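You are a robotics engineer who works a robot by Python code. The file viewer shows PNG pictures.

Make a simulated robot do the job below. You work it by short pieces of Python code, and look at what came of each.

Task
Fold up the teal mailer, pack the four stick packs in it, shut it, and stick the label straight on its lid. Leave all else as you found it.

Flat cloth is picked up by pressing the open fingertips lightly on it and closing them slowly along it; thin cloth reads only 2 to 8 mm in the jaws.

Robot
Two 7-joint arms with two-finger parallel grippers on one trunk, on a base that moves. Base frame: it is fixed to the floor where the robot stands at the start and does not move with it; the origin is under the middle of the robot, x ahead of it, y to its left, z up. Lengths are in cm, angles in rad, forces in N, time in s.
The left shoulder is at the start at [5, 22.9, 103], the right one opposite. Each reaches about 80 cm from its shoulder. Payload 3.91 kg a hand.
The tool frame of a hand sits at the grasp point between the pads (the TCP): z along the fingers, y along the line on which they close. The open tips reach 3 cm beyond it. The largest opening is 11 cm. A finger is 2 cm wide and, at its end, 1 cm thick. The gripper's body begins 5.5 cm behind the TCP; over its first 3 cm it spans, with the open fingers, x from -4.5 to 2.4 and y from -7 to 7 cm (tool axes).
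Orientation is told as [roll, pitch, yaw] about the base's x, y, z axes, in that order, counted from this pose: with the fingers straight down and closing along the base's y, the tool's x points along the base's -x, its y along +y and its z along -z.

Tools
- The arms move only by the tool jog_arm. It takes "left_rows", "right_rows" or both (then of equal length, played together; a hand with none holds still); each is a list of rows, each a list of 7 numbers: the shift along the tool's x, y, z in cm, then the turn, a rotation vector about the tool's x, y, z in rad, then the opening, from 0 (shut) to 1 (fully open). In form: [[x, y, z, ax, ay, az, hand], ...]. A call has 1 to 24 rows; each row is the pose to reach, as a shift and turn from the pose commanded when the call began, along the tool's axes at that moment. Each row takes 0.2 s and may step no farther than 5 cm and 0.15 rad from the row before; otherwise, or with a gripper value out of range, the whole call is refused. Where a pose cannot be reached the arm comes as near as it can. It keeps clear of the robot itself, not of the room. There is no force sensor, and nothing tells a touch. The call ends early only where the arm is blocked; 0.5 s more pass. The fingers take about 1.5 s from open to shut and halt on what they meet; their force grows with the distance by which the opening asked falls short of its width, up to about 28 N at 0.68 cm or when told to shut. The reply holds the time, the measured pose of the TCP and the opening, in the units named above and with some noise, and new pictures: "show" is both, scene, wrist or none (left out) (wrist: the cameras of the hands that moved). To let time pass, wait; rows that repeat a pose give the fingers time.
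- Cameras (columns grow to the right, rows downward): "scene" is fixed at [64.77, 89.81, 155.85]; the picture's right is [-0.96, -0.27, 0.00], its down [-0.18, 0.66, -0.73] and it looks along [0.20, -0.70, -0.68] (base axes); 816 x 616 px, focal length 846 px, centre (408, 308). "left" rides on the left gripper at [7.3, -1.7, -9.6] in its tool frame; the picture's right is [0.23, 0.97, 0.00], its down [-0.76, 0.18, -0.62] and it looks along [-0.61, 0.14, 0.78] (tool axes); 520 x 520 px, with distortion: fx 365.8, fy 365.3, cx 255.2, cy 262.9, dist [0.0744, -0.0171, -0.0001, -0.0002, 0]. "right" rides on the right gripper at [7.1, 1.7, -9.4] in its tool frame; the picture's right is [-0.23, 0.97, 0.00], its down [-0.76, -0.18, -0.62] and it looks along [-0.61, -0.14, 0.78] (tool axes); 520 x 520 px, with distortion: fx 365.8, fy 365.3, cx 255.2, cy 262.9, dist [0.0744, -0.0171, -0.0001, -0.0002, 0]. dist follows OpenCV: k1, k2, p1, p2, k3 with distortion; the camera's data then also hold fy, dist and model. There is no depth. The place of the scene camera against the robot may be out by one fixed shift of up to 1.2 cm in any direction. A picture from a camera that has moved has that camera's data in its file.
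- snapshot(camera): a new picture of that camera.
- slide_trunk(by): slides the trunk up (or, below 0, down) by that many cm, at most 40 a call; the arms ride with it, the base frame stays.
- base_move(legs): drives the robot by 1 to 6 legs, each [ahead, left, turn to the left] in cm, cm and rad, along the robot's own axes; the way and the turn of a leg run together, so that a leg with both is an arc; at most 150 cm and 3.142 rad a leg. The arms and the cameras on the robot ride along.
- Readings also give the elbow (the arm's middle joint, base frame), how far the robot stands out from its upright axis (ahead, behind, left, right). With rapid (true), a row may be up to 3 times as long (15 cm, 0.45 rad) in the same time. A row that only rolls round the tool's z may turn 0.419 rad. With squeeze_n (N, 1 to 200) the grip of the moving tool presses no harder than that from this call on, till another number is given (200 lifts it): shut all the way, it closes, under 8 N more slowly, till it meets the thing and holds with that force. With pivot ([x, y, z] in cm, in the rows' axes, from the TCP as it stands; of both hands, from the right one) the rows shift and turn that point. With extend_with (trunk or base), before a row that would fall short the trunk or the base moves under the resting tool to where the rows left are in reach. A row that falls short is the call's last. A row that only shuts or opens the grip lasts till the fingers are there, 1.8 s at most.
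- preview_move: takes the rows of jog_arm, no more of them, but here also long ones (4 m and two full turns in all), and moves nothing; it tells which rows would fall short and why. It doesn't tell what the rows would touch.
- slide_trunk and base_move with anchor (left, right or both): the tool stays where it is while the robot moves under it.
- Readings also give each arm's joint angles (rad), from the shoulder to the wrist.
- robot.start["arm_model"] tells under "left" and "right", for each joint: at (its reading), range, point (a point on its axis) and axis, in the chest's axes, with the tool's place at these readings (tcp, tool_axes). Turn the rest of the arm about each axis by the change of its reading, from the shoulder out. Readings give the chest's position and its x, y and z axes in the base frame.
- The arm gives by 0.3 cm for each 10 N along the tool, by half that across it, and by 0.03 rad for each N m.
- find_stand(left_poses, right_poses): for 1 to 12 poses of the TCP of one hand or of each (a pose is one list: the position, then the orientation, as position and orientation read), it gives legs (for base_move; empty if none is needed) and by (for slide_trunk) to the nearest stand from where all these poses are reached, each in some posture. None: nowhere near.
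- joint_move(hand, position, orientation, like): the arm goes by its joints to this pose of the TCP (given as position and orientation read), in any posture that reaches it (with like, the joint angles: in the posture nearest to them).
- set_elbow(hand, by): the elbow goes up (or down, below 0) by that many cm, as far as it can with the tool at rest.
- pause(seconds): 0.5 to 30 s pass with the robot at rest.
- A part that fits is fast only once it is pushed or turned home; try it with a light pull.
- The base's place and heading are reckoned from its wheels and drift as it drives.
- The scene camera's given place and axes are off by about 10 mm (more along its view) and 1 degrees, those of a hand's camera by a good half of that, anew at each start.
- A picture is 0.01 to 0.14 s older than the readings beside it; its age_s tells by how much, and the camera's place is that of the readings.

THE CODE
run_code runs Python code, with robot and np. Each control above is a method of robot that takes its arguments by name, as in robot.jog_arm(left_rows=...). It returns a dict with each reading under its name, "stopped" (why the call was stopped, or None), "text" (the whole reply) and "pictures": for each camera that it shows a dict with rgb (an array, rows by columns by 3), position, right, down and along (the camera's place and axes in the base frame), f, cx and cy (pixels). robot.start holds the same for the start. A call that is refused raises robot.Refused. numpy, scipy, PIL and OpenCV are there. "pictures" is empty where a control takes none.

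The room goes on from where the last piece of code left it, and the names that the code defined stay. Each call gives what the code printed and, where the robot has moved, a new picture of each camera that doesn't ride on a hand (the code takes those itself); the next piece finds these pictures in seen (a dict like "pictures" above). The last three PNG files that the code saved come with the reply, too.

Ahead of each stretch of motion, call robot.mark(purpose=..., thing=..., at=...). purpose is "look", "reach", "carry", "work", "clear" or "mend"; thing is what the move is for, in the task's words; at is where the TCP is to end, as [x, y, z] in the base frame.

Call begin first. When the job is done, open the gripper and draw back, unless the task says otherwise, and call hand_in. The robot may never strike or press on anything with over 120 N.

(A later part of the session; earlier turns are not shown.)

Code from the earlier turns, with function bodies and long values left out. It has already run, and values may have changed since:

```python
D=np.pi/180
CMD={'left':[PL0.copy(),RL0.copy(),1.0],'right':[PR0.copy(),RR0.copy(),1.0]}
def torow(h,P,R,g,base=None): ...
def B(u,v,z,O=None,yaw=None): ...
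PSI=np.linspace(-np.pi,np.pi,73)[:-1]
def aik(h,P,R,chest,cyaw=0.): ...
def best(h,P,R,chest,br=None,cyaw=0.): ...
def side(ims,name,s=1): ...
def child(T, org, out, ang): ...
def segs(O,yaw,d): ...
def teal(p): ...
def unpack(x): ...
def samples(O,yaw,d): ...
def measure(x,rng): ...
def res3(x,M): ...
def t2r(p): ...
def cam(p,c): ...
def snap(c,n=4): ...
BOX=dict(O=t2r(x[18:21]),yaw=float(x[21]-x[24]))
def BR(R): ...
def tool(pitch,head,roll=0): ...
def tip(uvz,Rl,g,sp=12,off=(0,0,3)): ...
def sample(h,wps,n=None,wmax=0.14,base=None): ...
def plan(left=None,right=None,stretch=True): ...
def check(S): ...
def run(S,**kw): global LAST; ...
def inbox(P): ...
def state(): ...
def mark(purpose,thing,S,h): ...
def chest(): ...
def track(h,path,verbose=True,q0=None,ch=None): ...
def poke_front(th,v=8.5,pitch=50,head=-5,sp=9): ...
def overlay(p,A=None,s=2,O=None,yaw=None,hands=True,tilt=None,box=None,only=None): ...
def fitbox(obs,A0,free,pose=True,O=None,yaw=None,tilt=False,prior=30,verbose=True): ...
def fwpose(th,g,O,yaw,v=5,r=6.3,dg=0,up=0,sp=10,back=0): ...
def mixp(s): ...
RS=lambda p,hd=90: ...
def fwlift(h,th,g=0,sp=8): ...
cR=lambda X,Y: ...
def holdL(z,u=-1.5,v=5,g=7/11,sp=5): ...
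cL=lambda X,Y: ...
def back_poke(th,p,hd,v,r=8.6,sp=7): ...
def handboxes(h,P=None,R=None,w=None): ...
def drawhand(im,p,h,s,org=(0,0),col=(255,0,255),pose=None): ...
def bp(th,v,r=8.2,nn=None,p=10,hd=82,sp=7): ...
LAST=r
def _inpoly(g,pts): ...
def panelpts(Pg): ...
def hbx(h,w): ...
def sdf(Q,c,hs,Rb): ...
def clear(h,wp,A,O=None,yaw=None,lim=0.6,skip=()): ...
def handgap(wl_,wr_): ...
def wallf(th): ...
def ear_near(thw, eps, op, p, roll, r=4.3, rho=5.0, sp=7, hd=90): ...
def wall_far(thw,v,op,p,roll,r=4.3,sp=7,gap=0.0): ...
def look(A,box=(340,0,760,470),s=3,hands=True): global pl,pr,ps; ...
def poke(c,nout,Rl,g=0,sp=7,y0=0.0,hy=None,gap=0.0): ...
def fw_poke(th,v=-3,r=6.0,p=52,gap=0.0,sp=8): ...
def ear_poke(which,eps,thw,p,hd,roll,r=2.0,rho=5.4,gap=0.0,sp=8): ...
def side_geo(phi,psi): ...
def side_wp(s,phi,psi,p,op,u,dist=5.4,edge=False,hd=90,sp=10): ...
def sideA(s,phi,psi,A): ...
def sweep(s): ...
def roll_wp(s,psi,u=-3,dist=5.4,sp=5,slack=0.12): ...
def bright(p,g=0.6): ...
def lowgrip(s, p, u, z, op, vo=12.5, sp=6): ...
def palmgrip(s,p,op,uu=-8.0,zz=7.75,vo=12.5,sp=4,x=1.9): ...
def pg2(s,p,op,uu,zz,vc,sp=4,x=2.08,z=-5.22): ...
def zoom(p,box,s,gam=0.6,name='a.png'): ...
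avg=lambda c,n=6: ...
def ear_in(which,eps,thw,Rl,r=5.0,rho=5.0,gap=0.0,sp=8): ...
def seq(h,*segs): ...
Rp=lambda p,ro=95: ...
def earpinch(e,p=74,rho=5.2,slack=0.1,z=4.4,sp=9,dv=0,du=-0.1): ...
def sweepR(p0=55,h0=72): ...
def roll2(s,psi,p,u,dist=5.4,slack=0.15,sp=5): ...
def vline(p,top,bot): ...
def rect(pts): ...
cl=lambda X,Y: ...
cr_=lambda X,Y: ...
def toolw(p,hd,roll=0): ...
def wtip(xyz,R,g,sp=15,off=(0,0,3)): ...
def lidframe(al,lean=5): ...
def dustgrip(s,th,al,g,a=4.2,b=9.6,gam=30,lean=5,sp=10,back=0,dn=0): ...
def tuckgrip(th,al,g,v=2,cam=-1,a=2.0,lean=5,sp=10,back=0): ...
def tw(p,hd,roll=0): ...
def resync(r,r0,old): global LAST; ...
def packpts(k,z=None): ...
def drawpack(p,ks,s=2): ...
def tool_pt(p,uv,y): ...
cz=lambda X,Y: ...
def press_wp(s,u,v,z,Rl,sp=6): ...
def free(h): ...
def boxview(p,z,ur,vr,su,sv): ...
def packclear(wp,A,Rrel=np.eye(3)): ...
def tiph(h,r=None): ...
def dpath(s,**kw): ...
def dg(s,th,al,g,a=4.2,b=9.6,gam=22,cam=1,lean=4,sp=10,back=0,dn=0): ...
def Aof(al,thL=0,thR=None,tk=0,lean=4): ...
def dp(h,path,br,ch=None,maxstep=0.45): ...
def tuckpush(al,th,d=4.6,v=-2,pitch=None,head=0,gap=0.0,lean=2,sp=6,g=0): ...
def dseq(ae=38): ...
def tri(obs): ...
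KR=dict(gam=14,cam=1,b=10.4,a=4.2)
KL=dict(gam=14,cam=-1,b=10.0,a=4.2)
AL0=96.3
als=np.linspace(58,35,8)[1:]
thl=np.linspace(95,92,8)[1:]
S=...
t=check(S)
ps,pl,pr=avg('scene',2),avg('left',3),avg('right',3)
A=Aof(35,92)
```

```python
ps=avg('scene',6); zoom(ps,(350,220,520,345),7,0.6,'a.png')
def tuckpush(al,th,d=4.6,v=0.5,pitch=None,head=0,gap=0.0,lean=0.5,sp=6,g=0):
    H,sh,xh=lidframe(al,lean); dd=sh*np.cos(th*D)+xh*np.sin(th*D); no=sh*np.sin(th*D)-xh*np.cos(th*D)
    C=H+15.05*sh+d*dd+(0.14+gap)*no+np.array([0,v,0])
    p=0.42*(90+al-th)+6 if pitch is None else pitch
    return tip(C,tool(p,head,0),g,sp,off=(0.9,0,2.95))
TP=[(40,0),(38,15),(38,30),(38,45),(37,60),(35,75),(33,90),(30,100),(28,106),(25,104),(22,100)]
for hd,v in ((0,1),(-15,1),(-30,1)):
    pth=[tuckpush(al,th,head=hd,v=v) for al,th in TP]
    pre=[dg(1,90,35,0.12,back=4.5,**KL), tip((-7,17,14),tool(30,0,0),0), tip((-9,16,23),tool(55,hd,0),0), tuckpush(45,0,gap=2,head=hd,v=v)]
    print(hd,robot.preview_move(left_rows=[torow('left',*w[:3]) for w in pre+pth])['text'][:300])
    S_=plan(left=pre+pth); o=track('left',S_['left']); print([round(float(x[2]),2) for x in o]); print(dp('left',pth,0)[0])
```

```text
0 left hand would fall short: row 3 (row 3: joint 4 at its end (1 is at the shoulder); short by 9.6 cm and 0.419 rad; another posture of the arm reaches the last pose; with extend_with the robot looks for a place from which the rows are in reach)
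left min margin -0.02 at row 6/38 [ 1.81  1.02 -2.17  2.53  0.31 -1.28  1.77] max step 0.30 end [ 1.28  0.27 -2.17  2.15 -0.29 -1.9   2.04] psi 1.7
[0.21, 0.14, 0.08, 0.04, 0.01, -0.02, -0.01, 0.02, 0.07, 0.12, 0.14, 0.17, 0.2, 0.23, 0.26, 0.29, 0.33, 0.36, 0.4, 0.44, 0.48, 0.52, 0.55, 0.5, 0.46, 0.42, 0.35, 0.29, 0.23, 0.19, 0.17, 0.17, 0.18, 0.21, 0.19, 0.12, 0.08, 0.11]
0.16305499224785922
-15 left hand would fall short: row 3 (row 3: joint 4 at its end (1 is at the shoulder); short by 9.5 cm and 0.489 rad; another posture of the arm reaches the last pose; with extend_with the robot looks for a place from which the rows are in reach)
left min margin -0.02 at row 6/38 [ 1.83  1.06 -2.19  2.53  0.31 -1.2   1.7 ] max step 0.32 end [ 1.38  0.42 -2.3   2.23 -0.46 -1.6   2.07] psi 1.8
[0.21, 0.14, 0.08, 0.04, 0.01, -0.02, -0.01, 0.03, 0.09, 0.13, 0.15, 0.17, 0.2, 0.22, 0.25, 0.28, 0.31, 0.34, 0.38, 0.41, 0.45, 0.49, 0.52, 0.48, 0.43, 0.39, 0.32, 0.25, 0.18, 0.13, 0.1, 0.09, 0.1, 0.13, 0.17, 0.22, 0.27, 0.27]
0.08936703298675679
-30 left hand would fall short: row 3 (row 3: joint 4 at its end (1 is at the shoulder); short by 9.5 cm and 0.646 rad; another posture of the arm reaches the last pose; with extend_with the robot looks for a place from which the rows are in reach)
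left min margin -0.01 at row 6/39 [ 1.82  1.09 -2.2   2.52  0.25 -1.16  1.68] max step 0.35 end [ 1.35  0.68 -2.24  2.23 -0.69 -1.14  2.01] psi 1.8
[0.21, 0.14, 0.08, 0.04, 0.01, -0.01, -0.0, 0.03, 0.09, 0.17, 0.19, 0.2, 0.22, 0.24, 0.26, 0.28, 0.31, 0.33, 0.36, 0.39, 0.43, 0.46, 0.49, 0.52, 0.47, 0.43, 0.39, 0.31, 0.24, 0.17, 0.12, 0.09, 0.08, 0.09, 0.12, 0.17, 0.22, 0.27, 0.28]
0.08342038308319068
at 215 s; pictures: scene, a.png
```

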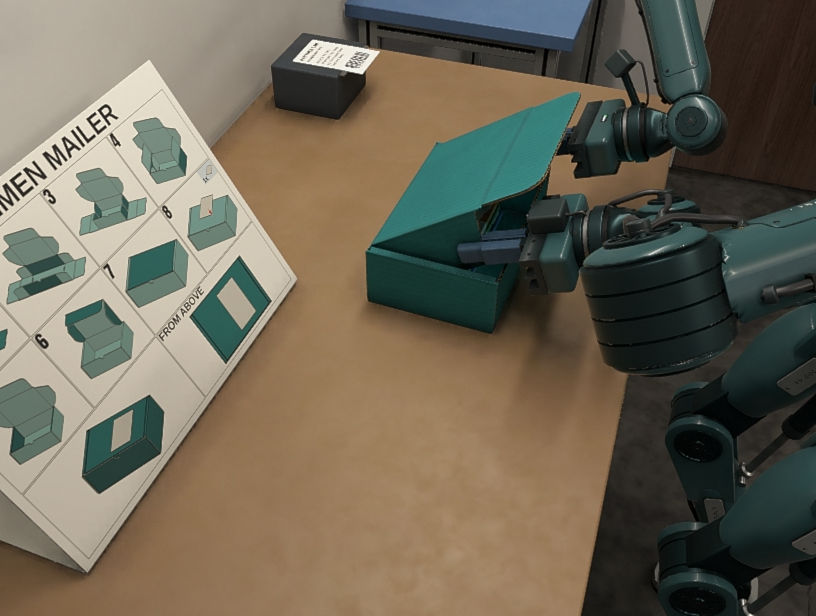

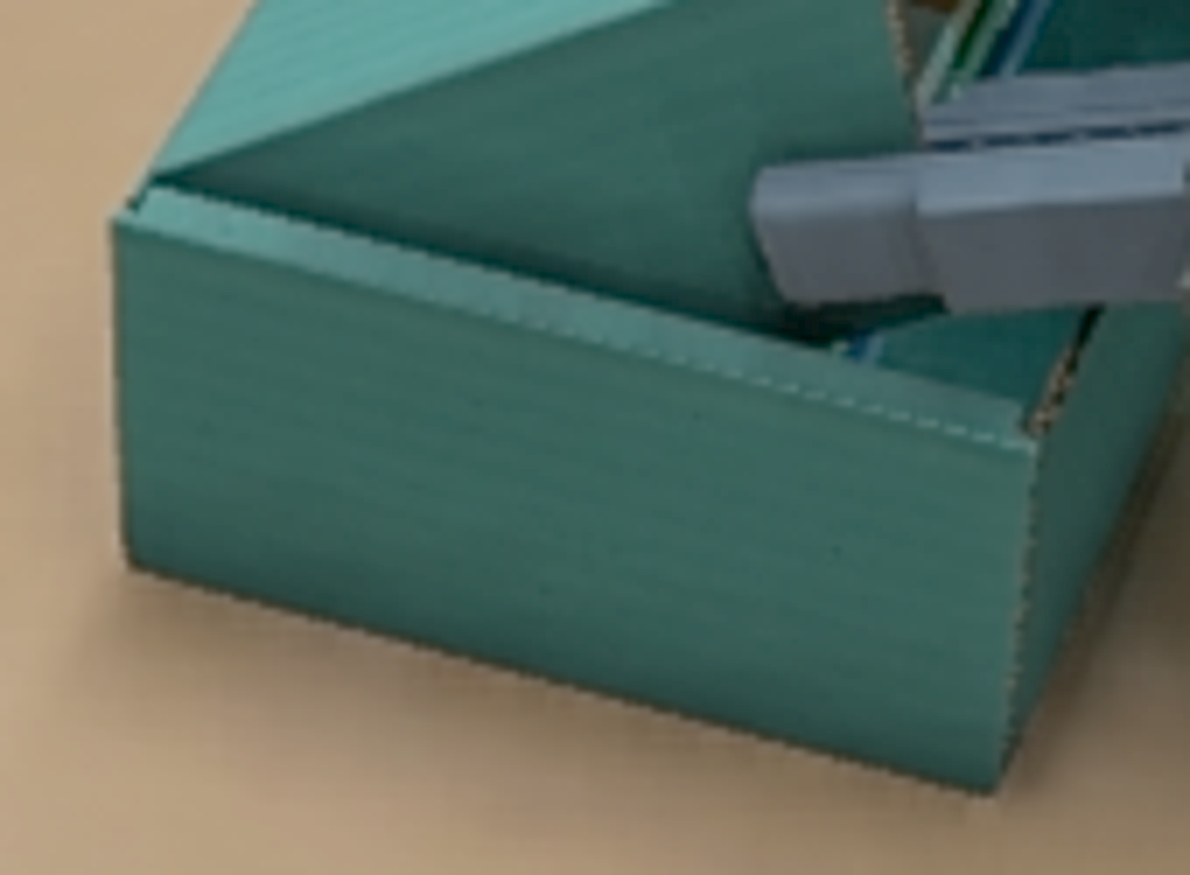

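```python
relL=dg(1,91,35,0.15,**KL); relR=dg(-1,91,35,0.15,**KR)
bkL=dg(1,91,35,0.15,back=4.2,sp=8,**KL); bkR=dg(-1,91,35,0.15,back=4.2,sp=8,**KR)
O_old=np.array(BOX['O'],float); BOX['O']=B(0.55,0.15,0); print(BOX)
A=Aof(38,87,lean=0.5)
HD=-20
wl=[bkL, tip((-6.6,14.5,12.2),tool(25,-3,0),0.1,12), tip((-3.5,18.5,15.5),tool(38,-10,0),0,16), tip((-3.5,16,24),tool(58,HD,0),0,18), tuckpush(46,0,gap=2.0,head=HD,v=1,pitch=62,sp=16)]
Rbs=tool(76,0,180); GB=9/11
wr=[bkR, tip((-6.6,-15,12.6),tool(28,0,180),0.2,12), tip((-1,-20,16),tool(48,0,180),0.4,16), tip((9.5,-14,15),tool(72,0,180),GB,18), tip((11,-3,11.5),Rbs,GB,16)]
SL=seq('left',[relL[:4]+(0.6,)],wl); SR=seq('right',[relR[:4]+(0.6,)],wr)
n=max(len(SL['left']),len(SR['right'])); S={'left':SL['left']+[SL['left'][-1]]*(n-len(SL['left'])),'right':SR['right']+[SR['right'][-1]]*(n-len(SR['right']))}
t=check(S); track('left',S['left']); track('right',S['right'])
for al in (35,45):
  for h in S:
    for i,w in enumerate(S[h]):
        c_=clear(h,w,Aof(al,87,lean=0.5),lim=1.0,skip=('dL','dR') if i<7 else ())
        if c_: print(al,h,i,c_)
print([handgap(a,b)[0] for a,b in zip(S['left'],S['right'])])
```

```text
{'O': array([79.698,  9.127, 86.24 ]), 'yaw': -0.072}
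18 rows; every row is in reach
left min margin 0.08 at row 8/18 [ 1.7   0.93 -2.3   2.43 -0.07 -1.26  1.93] max step 0.41 end [ 2.25  0.42 -2.08  1.97  1.64 -0.92  1.1 ] psi 2.2
right min margin 0.06 at row 2/18 [ 1.77  0.11 -2.45  2.19 -2.8   1.71  2.58] max step 0.25 end [ 1.77  0.04 -2.07  1.01 -1.34  1.14  1.01] psi 2.1
35 left 0 tip+/sL 0.9
35 left 1 tip+/sL 0.9
35 left 2 tip+/sL 0.9
45 left 0 tip+/sL 0.9
45 left 1 tip+/sL 0.9
45 left 2 tip+/sL 0.9
[10.0, 10.1, 10.3, 10.2, 10.2, 11.4, 15.9, 20.1, 23.9, 27.4, 26.6, 24.6, 23.0, 19.4, 14.8, 10.4, 6.5, 4.9]
at 215 s; pictures: scene
```

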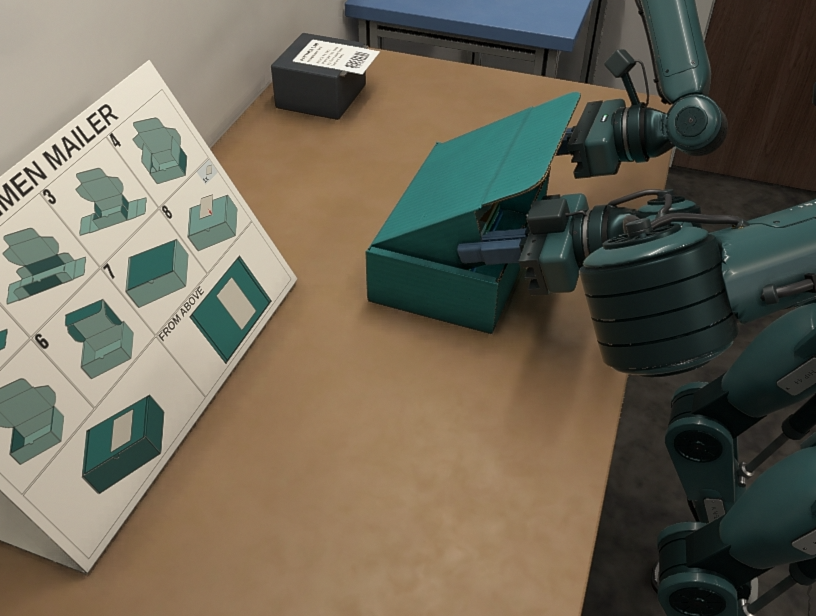

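```python
S=plan(left=[relL[:4]+(0.6,)],right=[relR[:4]+(0.6,)])
mark('clear','dust flaps of the teal mailer',S,'left'); run(S,squeeze_n=200)
ps,pl,pr=avg('scene',3),avg('left',3),avg('right',3)
A=Aof(35,87,lean=0.5)
side([overlay(pl,A,hands=False),overlay(pr,A,hands=False)],'b.png',0.8)
overlay(ps,A,s=3,box=(330,60,600,350),hands=False).save('a.png')
```

```text
left tip(box) [-2.96 10.83  9.93] err [-0.04  0.17  0.02] [ 0.002 -0.    -0.005] w 1.64 q [ 1.49  0.67 -2.2   2.24 -0.15 -1.47  2.05]
right tip(box) [ -3.5  -10.87  10.08] err [-0.26  0.12 -0.07] [ 0.002 -0.003 -0.001] w 1.65 q [ 1.71  0.17 -2.39  2.18 -2.86  1.75  2.49]
t 216.8 chest [29.2, 7.04, 121.72]
at 217 s; pictures: scene, b.png, a.png
```

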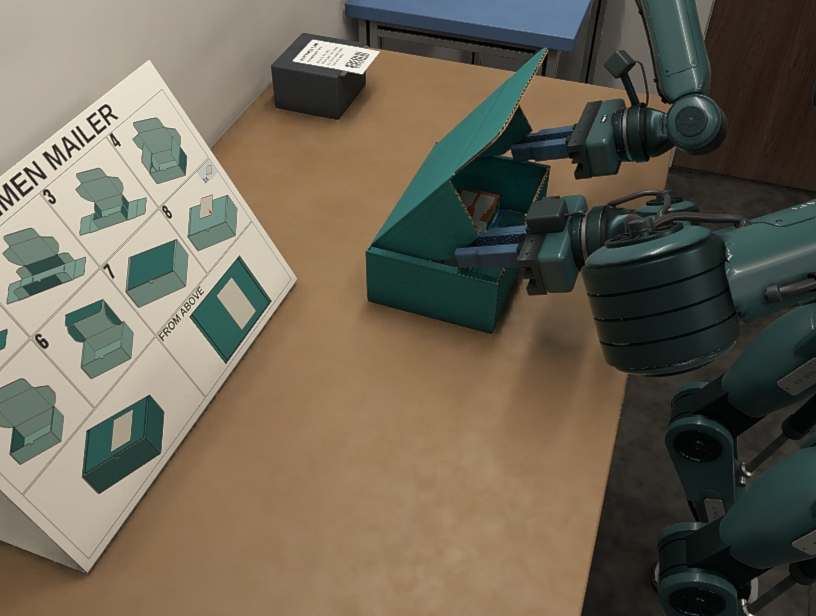

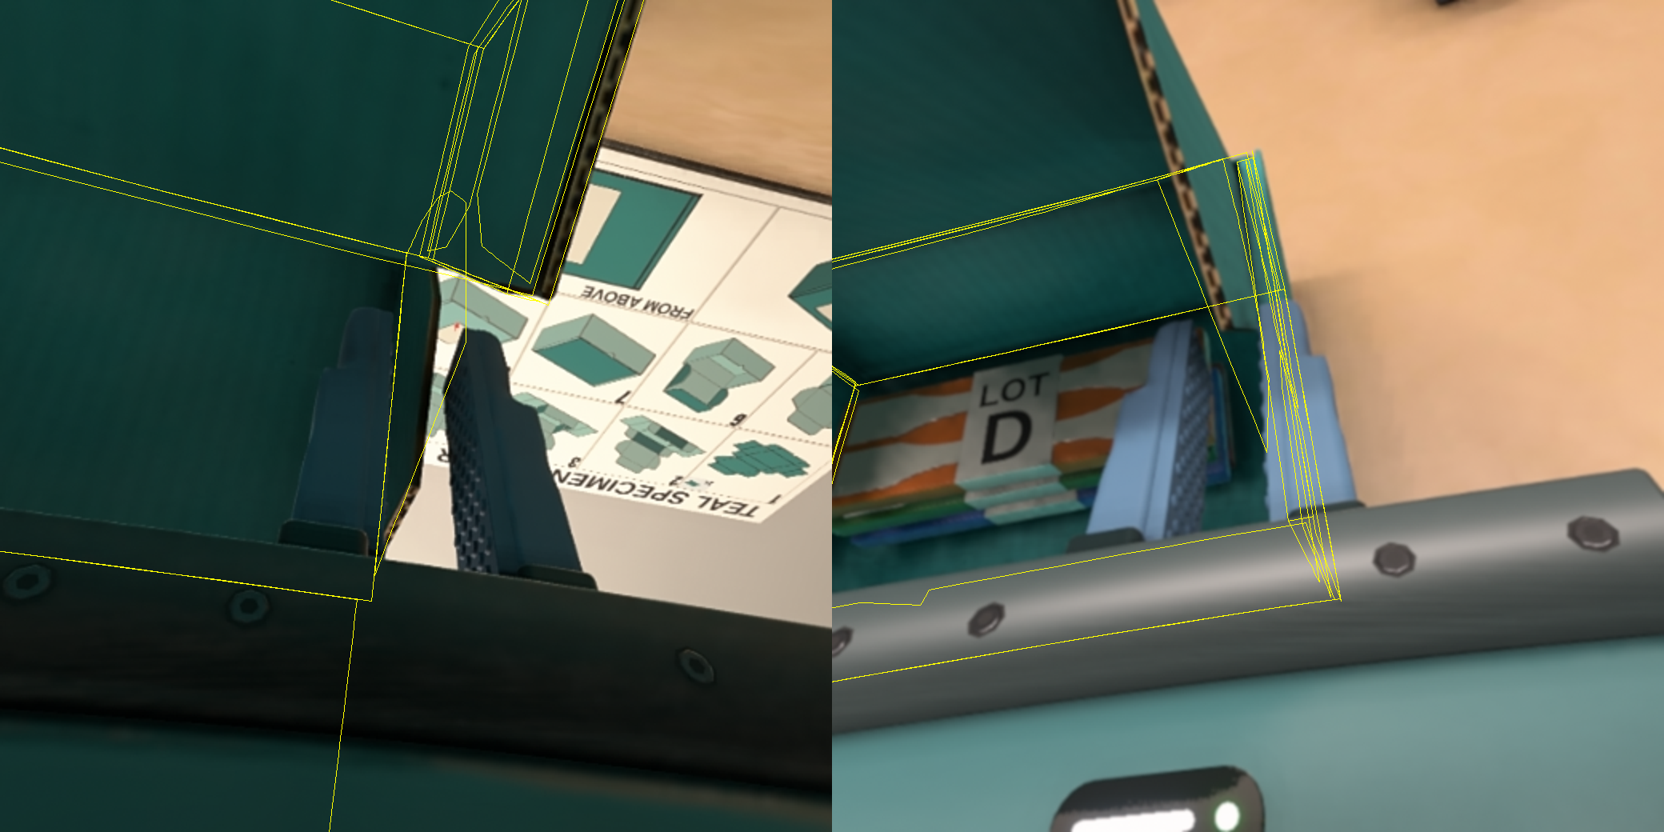

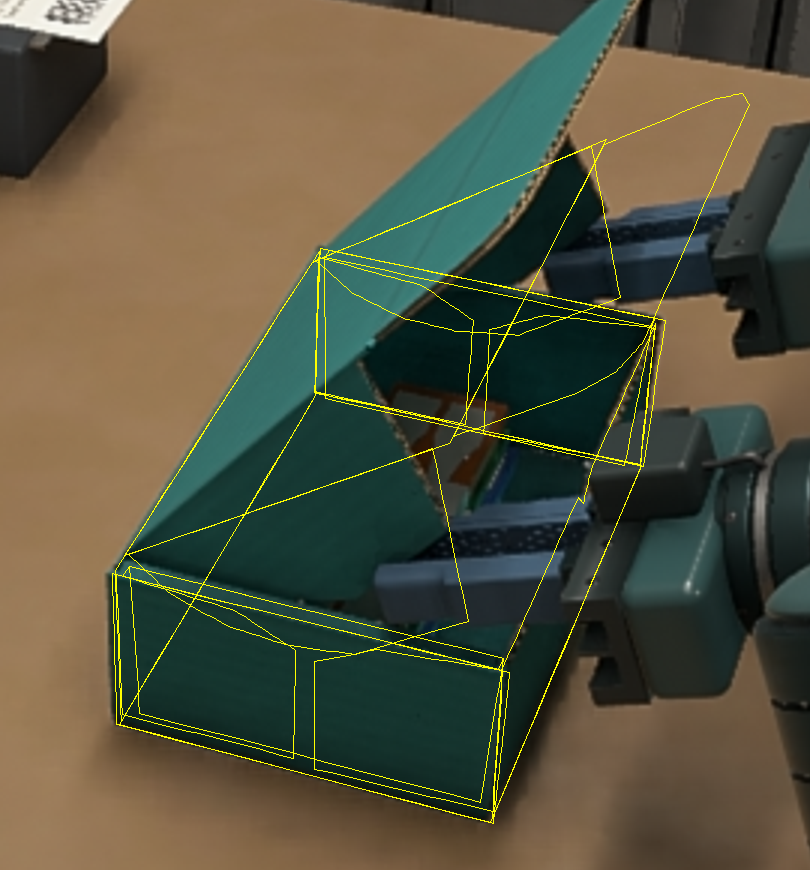

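```python
ps,pl,pr=avg('scene',6),avg('left',6),avg('right',6)
A=Aof(52,90,lean=0.5)
def bright(p,g=0.55):
    q=dict(p); q['rgb']=(255*(p['rgb']/255.)**g).astype(np.uint8); return q
side([overlay(bright(pl),A,hands=False,only=['dL','Ld','sL','Bk']),overlay(bright(pr),A,hands=False,only=['dR','Ld','sR','Bk'])],'b.png',0.95)
overlay(bright(ps,0.7),A,s=4,box=(350,30,580,345),hands=False,only=['dL','dR','Ld','Tk','sL','sR','oL','F']).save('a.png')
```

```text
at 217 s; pictures: b.png, a.png
```

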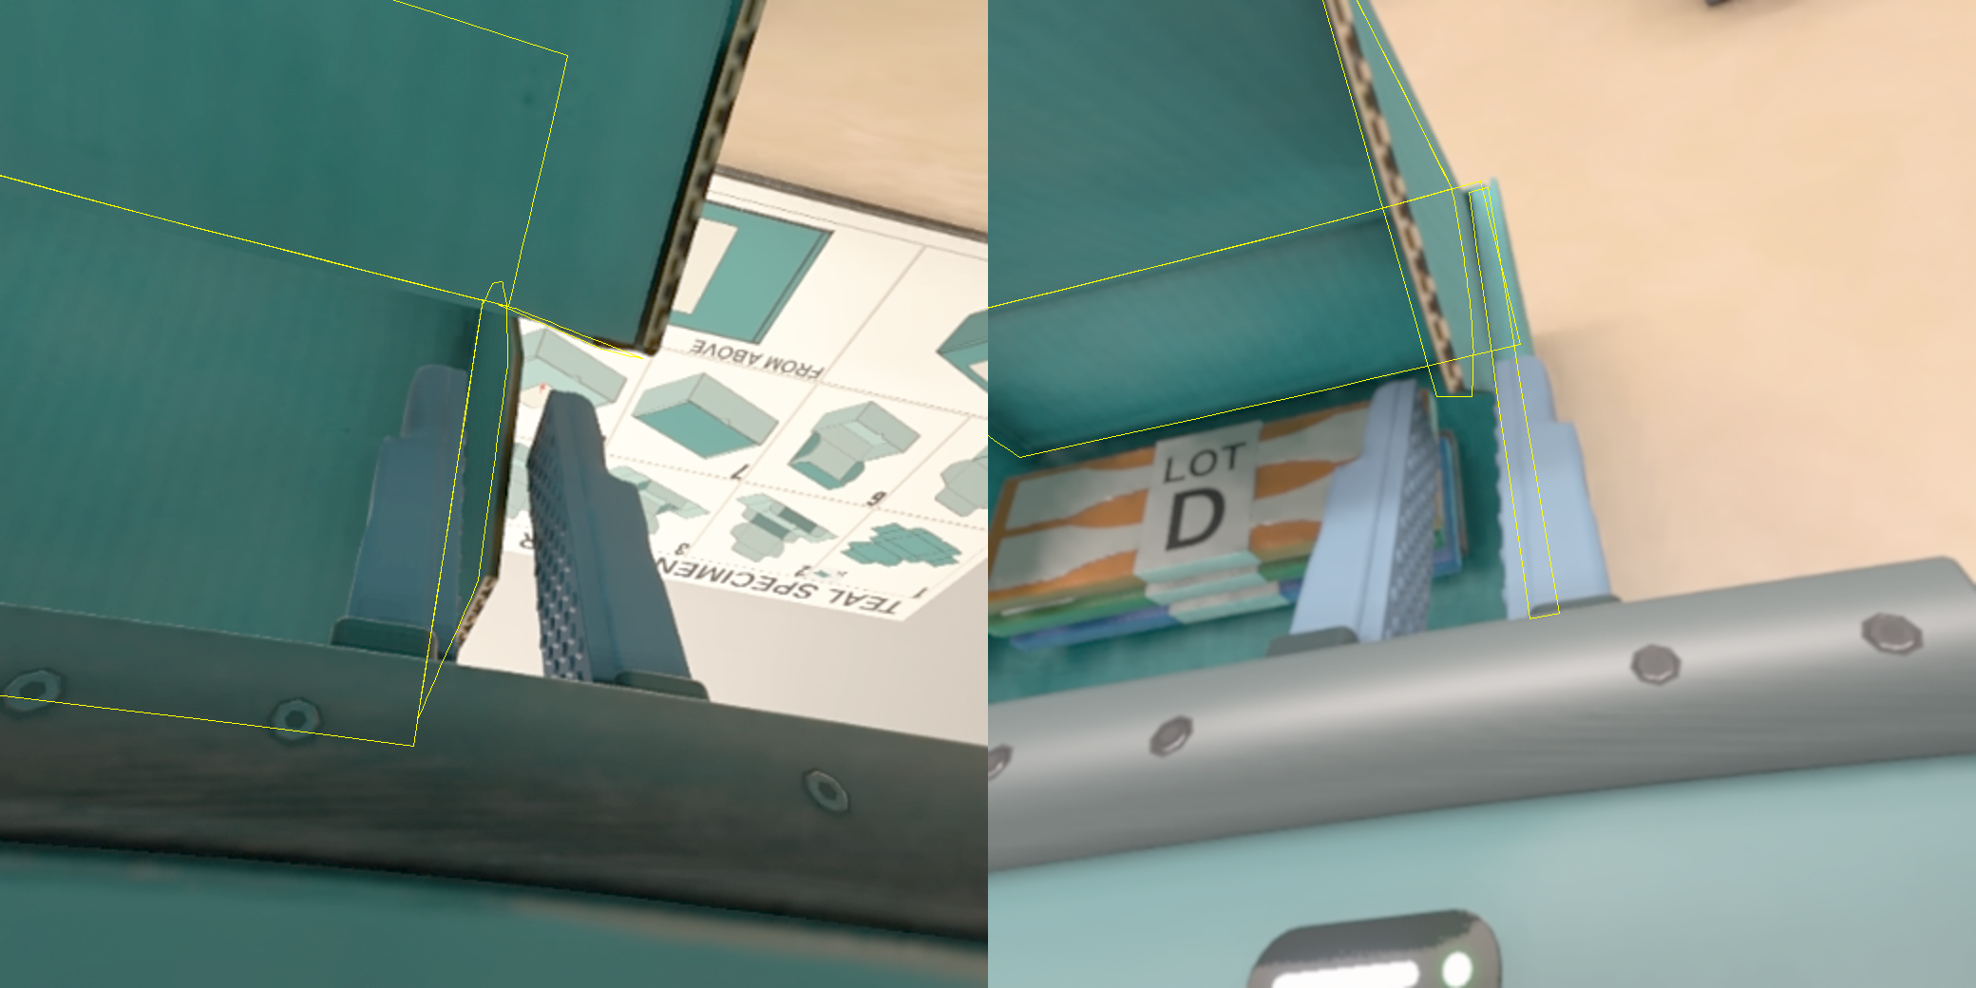

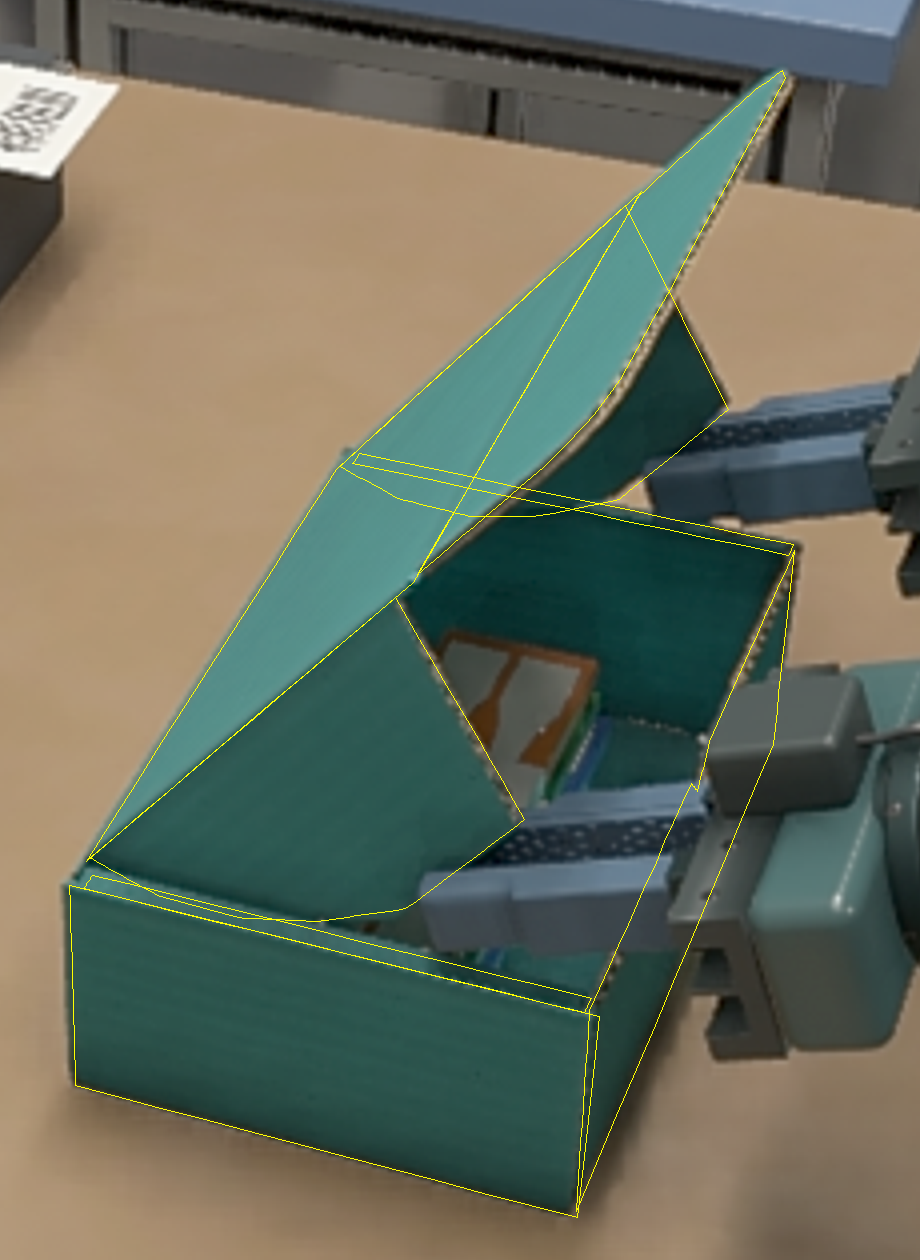

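```python
def sup_pt(k):
    h_=np.hypot(k[1],k[2]); sy=np.tanh(k[1]*12)
    return np.array([0.97*np.tanh(k[0]*25+1.5),0.65*sy+0.35*k[1]/h_,2.72+0.35*k[2]/h_])
def tuckpush(al,th,d=4.8,v=3.5,pitch=None,head=-15,gap=0.0,lean=0.5,sp=6,g=0):
    H,sh,xh=lidframe(al,lean); dd=sh*np.cos(th*D)+xh*np.sin(th*D); no=sh*np.sin(th*D)-xh*np.cos(th*D)
    npit=90+al-th
    p=np.interp(npit,[9,33,50,67,100,142],[7,23,36,47,60,72]) if pitch is None else pitch
    Rl=tool(p,head,0); k=Rl.T@(-no)
    C=H+15.05*sh+d*dd+(0.14+gap)*no+np.array([0,v,0])
    c0=np.array([0.97,0,2.95]); extra=sup_pt(k)@k-c0@k
    return tip(C+no*extra,Rl,g,sp,off=c0)
def armgap(h,wp,other_wp,psi=1.9):
    c,cy=chest(); Q,el,mg=aik(h,wp[0],wp[1],np.array(c),cy); e=el[np.argmin(abs(PSI-psi))]; w=wp[0]-19*wp[1][:,2]
    pts=np.linspace(w,e,16); oh='left' if h=='right' else 'right'; Qo=(pts-other_wp[0])@other_wp[1]
    return round(float(min(sdf(Qo,c_,hs,Rb).min() for nm,c_,hs,Rb in hbx(oh,other_wp[2]*11))-5),1)
A=Aof(52,89,lean=0.5)
TP=[(52,0,5.3),(46,12,5.2),(41,27,5.1),(38,45,4.9),(36.5,60,4.8),(35,75,4.7),(33,90,4.6),(30.5,101,4.6),(28.5,107,4.6),(25,106,4.6),(22.5,103,4.6)]
Rbs=tool(76,0,180); GB=10/11
def backstop(gap,z=5.6,v=-3.5,sp=8):
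    # lower side faces of the fingers against the top corner of the back wall
    Rl=Rbs; zf=Rl[:,2]; nrm=-Rl[:,0]; cor=np.array([7.77+0.14,v,7.7]); L=(7.7-z)/-zf[2]
    return tip(cor+zf*L-nrm*(1.0+gap),Rl,GB,sp)
bs=backstop(0.15); print(inbox(bs[0]+3*bs[1][:,2]), clear('right',bs,A,lim=1.5), best('right',bs[0],bs[1],chest()[0]))
pth=[tuckpush(al,th,d) for al,th,d in TP]
print([ (handgap(w,bs)[0],armgap('right',bs,w)) for w in pth])
print([clear('left',w,Aof(al,89,tk=th,lean=0.5),lim=1.0) for w,(al,th,d) in zip(pth,TP)])
BOXn=dict(BOX)
def backoff(h,dist,sp=8): P,R,g=CMD[h]; return (P-dist*R[:,2],R,g,sp)
wl=[backoff('left',2.5), tip((-5.6,14.5,11.8),tool(26,-3,0),0.1,12), tip((-2.5,19,16.5),tool(42,-8,0),0,16), tip((-2,17.5,25),tool(66,-15,0),0,18), tip((-3.2,8,27),tool(72,-15,0),0,18), tuckpush(52,0,5.3,gap=1.2,sp=10)]
wr=[backoff('right',2.5), tip((-5.8,-15,12.2),tool(27,0,180),0.2,12), tip((-0.5,-20.5,16),tool(48,0,180),0.4,16), tip((10,-16,14.5),tool(72,0,180),GB,18), tip((10.5,-4.5,11),Rbs,GB,16), backstop(0.9,z=7.5,sp=10)]
S=plan(left=wl,right=wr); t=check(S); track('left',S['left']); track('right',S['right'])
for h in S:
    for i,w in enumerate(S[h]):
        c_=clear(h,w,A,lim=1.0)
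        if c_: print(h,i,c_)
print([(handgap(a,b)[0],armgap('right',b,a)) for a,b in zip(S['left'],S['right'])][-6:])
print(robot.preview_move(left_rows=[torow('left',*w[:3]) for w in wl+pth])['text'][:300]); o=track('left',S['left']+pth); print([round(float(x[2]),2) for x in o])
```

```text
[ 9.549 -3.5    5.878] tip-/Bk -0.0, fin-/Bk 0.4, tip+/Bk -0.0, fin+/Bk 0.4, tip-/Ld 0.0, fin-/Ld 0.2, tip+/Ld 0.0, fin+/Ld 0.2, rail/Ld 1.2, hous/Ld -0.0, tip+/dR 1.4, fin+/dR 0.9, fin+/sR 1.4, fin+/iR 1.3  0.53[-0.1,2.5]  0.53[0.5,2.5]
[(3.9, 4.5), (6.3, 6.5), (8.4, 8.5), (9.8, 10.3), (10.1, 11.6), (10.2, 12.8), (10.2, 13.4), (10.2, 14.0), (10.2, 14.4), (10.6, 15.2), (11.1, 15.9)]
['tip-/Tk -0.1, tip+/Tk 0.0', 'tip-/Tk -0.1, tip+/Tk -0.1', 'tip-/Tk -0.1, tip+/Tk -0.2', 'tip-/Tk -0.2, tip+/Tk -0.1', 'tip-/Tk -0.1, tip+/Tk -0.1', 'tip-/Tk 0.0, tip+/Tk -0.1', 'tip-/Tk 0.0, tip+/Tk -0.1', 'tip-/Tk 0.1, tip+/Tk -0.1', 'tip-/Tk 0.1, tip+/Tk -0.1', 'tip-/Tk 0.1, tip+/Tk -0.1', 'tip-/Tk 0.1, tip+/Tk -0.1']
16 rows; every row is in reach
left min margin 0.11 at row 4/16 [ 1.58  0.96 -2.16  2.4  -0.04 -1.25  1.85] max step 0.34 end [ 1.98  0.49 -1.74  1.8   1.67 -1.34  0.97] psi 1.8
right min margin 0.09 at row 3/16 [ 1.86  0.21 -2.46  2.36 -2.77  1.69  2.56] max step 0.23 end [ 1.73  0.06 -2.09  1.09 -1.4   1.08  1.08] psi 2.1
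left 0 tip+/dL 0.3
left 1 tip-/dL 0.9, tip+/dL 0.9
left 2 tip-/dL 0.4
left 15 tip-/Tk 0.9
right 0 tip-/dR 0.9, tip+/dR 0.6
right 1 tip-/dR 0.6
right 2 tip-/dR 0.7
right 15 tip-/Bk 0.7, tip+/Bk 0.7, tip-/Ld 0.8, tip+/Ld 0.8
[(20.0, 20.0), (14.1, 14.6), (8.6, 9.9), (5.6, 7.1), (3.9, 5.2), (3.6, 3.7)]
every row is in reach
left min margin 0.09 at row 22/27 [ 1.69  0.62 -2.05  2.42  0.33 -1.3   1.8 ] max step 0.45 end [ 1.34  0.55 -2.3   2.22 -0.62 -1.55  2.06] psi 1.8
[0.22, 0.18, 0.13, 0.11, 0.13, 0.18, 0.25, 0.33, 0.44, 0.57, 0.59, 0.62, 0.66, 0.66, 0.66, 0.67, 0.67, 0.48, 0.32, 0.2, 0.14, 0.09, 0.12, 0.19, 0.25, 0.27, 0.27]
at 217 s; pictures: scene
```

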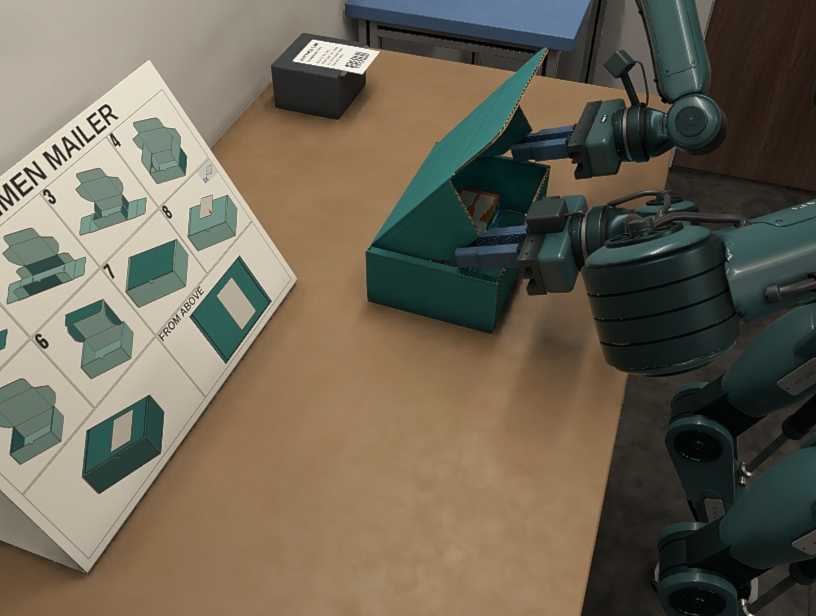

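```python
Rbs=tool(81,0,180); GB=9.5/11
def backstop(gap,z=5.9,v=-3.0,sp=8):
    Rl=Rbs; zf=Rl[:,2]; nrm=-Rl[:,0]; cor=np.array([7.77+0.14,v,7.7]); L=(7.7-z)/-zf[2]
    return tip(cor+zf*L-nrm*(1.0+gap),Rl,GB,sp)
bs=backstop(0.15); print(clear('right',bs,A,lim=1.5), best('right',bs[0],bs[1],chest()[0]))
wl=[backoff('left',3.2), tip((-6.2,14.5,11.4),tool(26,-3,0),0.12,12), tip((-3,19,16),tool(42,-8,0),0,16), tip((-2,17.5,25),tool(66,-15,0),0,18), tip((-3.2,8,27),tool(72,-15,0),0,18), tuckpush(52,0,5.3,gap=1.2,sp=10)]
wr=[backoff('right',3.0), tip((-6.4,-15,11.8),tool(27,0,180),0.2,12), tip((-1,-20.5,15.5),tool(48,0,180),0.4,16), tip((10,-16,14.5),tool(75,0,180),GB,18), tip((10.6,-4.2,11),Rbs,GB,16), backstop(0.9,z=7.0,sp=10)]
S=plan(left=wl,right=wr); t=check(S); track('left',S['left']); track('right',S['right'])
for h in S:
    for i,w in enumerate(S[h]):
        c_=clear(h,w,A,lim=1.0)
        if c_: print(h,i,c_)
hg=[(handgap(a,b)[0],armgap('right',b,a)) for a,b in zip(S['left'],S['right'])][-6:]; print(hg)
assert 'every row' in t and min(min(x) for x in hg)>3
mark('reach','tuck flap of the teal mailer',S,'left'); run(S)
ps,pl,pr=avg('scene',3),avg('left',3),avg('right',3)
side([overlay(pl,A,hands=False),overlay(pr,A,hands=False)],'b.png',0.8)
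overlay(ps,A,s=3,box=(330,20,600,350),hands=True).save('a.png')
```

```text
tip-/Bk 0.0, fin-/Bk 0.8, tip+/Bk 0.0, fin+/Bk 0.8, tip-/Ld 0.0, fin-/Ld 0.4, tip+/Ld 0.0, fin+/Ld 0.4, hous/Ld 0.8  0.47[-0.1,2.5]  0.47[0.4,2.5]
16 rows; every row is in reach
left min margin 0.10 at row 4/16 [ 1.53  0.92 -2.19  2.41 -0.14 -1.32  1.89] max step 0.36 end [ 1.98  0.49 -1.74  1.8   1.67 -1.34  0.97] psi 1.8
right min margin 0.08 at row 4/16 [ 1.87  0.38 -2.41  2.41 -2.78  1.61  2.42] max step 0.29 end [ 1.69  0.   -2.09  0.93 -1.28  1.14  0.95] psi 2.1
left 0 tip+/dL 0.3
left 1 tip+/dL 0.8
left 2 tip-/dL 0.9
left 15 tip-/Tk 0.9
right 0 tip-/dR 0.9, tip+/dR 0.6
right 2 tip-/dR 0.9
right 15 tip-/Bk 0.8, tip+/Bk 0.8, tip-/Ld 0.8, tip+/Ld 0.8
[(19.9, 20.1), (14.2, 14.8), (9.4, 10.6), (6.5, 7.7), (5.4, 6.0), (5.0, 4.4)]
left tip(box) [-2.65  3.4  24.76] err [ 0.01  0.14 -0.11] [-0.     0.002 -0.002] w 0.0 q [ 2.16  0.45 -1.96  1.8   1.82 -1.17  0.93]
right tip(box) [ 9.98 -2.82  7.31] err [0.09 0.17 0.01] [ 0.     0.    -0.003] w 9.51 q [ 1.64  0.02 -1.98  0.92 -1.39  1.2   0.96]
t 220.6 chest [29.18, 6.99, 121.56]
at 221 s; pictures: scene, b.png, a.png
```

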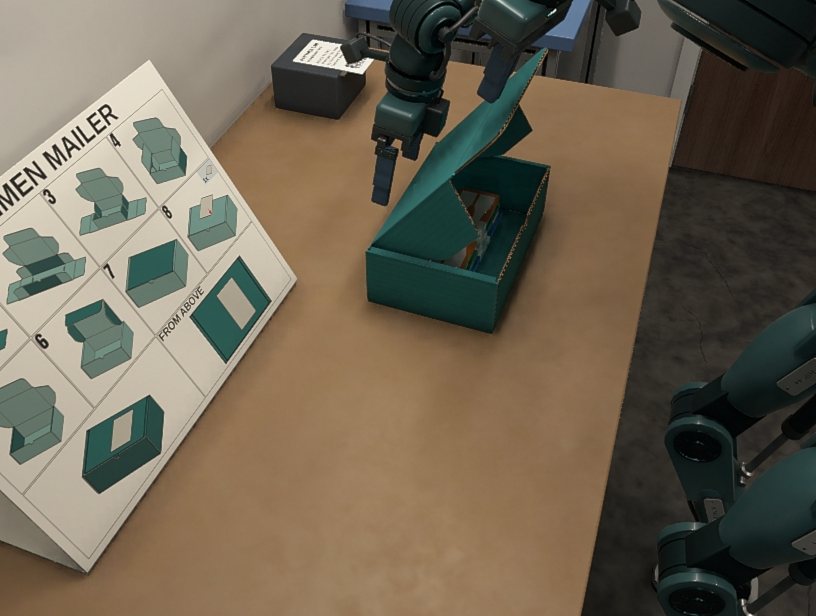

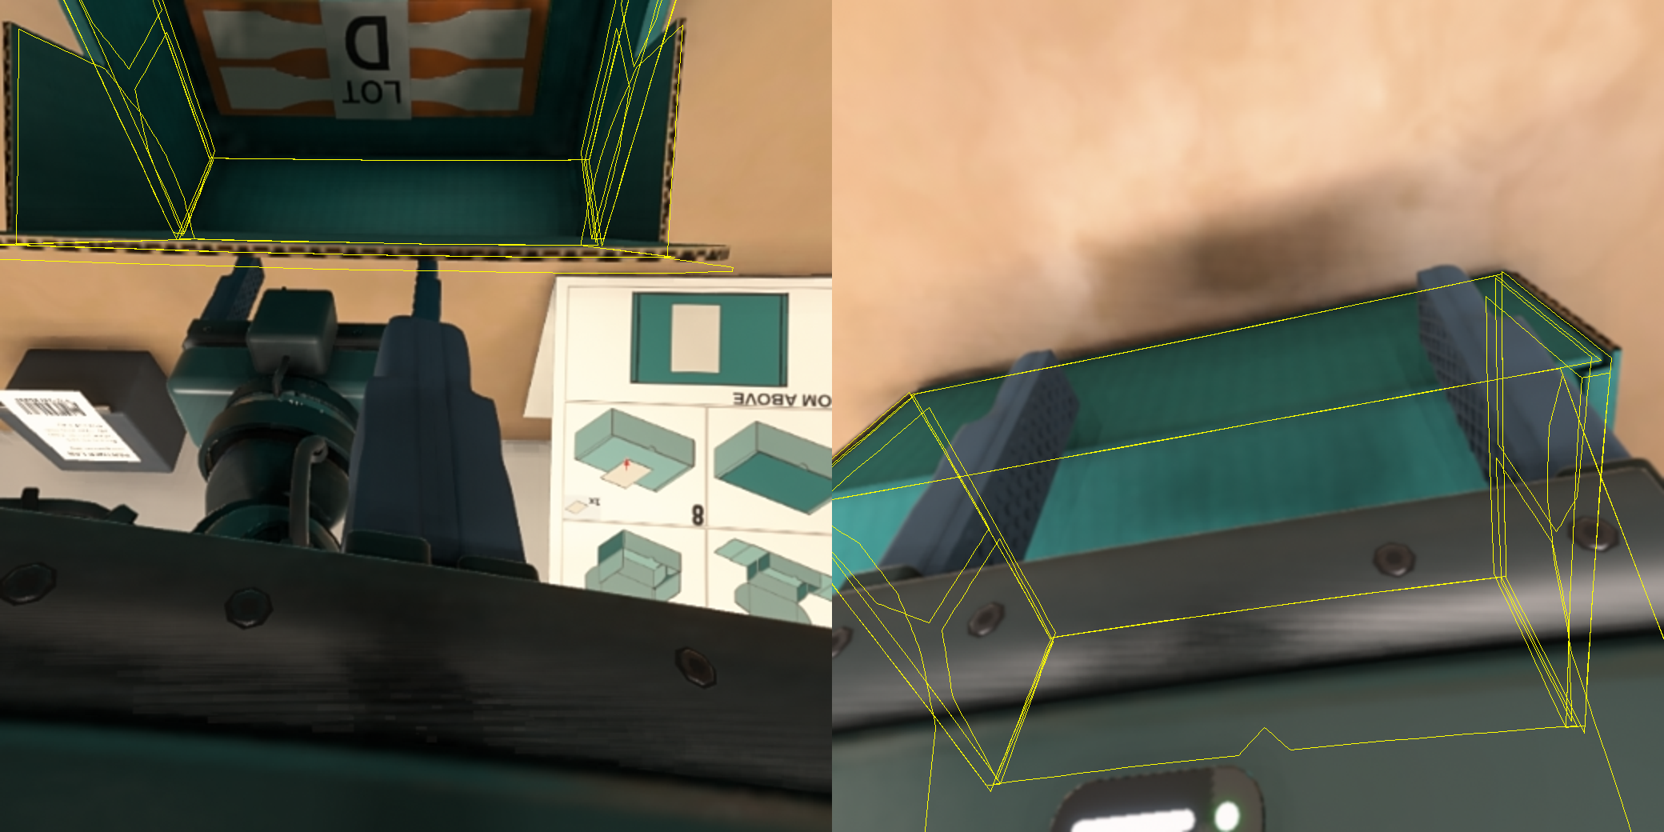

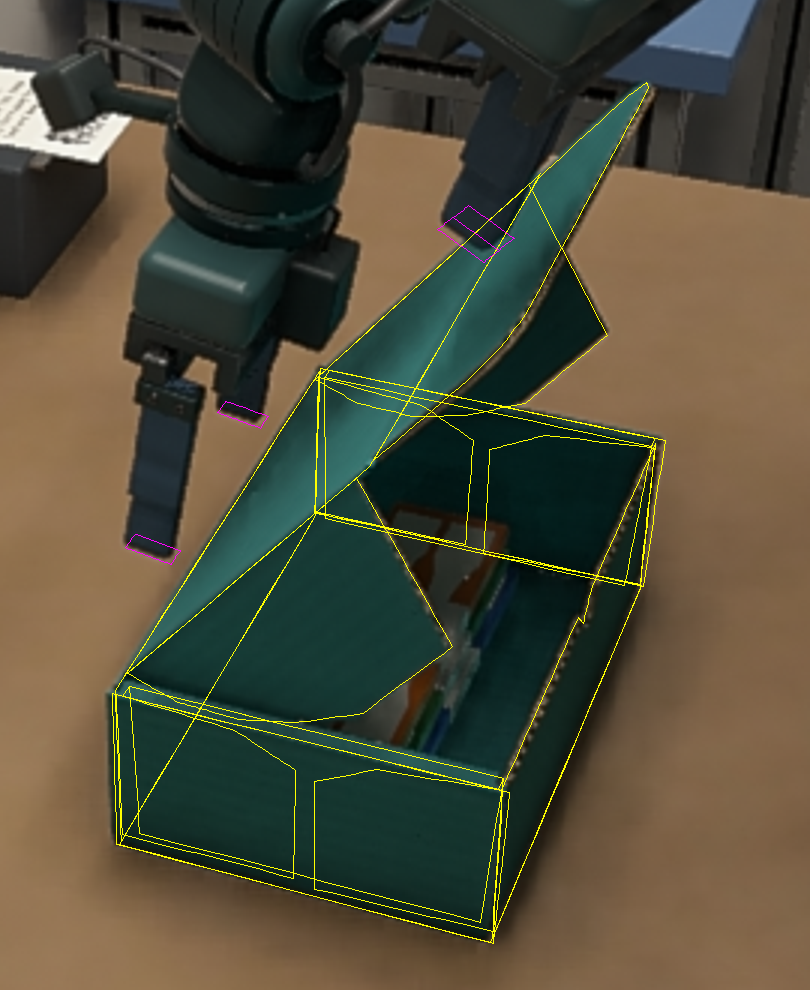

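```python
PLB=pl
bs=backstop(0.05,sp=4)
TP=[(51,0,5.3),(46,12,5.2),(41,27,5.1),(38,45,4.9),(36.5,60,4.8),(35,75,4.7),(33,90,4.6),(30.5,101,4.6),(28.5,107,4.6),(25,106,4.6),(22.5,103,4.6)]
wl=[tuckpush(*TP[0],sp=3)]+[tuckpush(*p_,sp=6) for p_ in TP[1:4]]
S=plan(left=wl,right=[bs],stretch=False); t=check(S); assert 'every row' in t
mark('work','tuck flap of the teal mailer',S,'left'); run(S)
A=Aof(38,89,tk=45,lean=0.5)
ps,pl,pr=avg('scene',3),avg('left',3),avg('right',3)
side([overlay(pl,A,hands=False),overlay(pr,A,hands=False)],'b.png',0.8)
overlay(ps,A,s=3,box=(330,20,630,350),hands=True).save('a.png')
```

```text
11 rows; every row is in reach
left tip(box) [-8.23  3.4  17.18] err [-0.02  0.11  0.08] [-0.    -0.    -0.003] w 0.0 q [ 2.12  0.52 -2.14  2.32  1.02 -1.    1.67]
right tip(box) [ 9.16 -2.92  6.07] err [-0.06  0.09  0.  ] [ 0.     0.    -0.003] w 9.51 q [ 1.63  0.04 -2.    0.97 -1.41  1.17  1.  ]
t 223.2 chest [29.18, 6.94, 121.5]
at 223 s; pictures: scene, b.png, a.png
```

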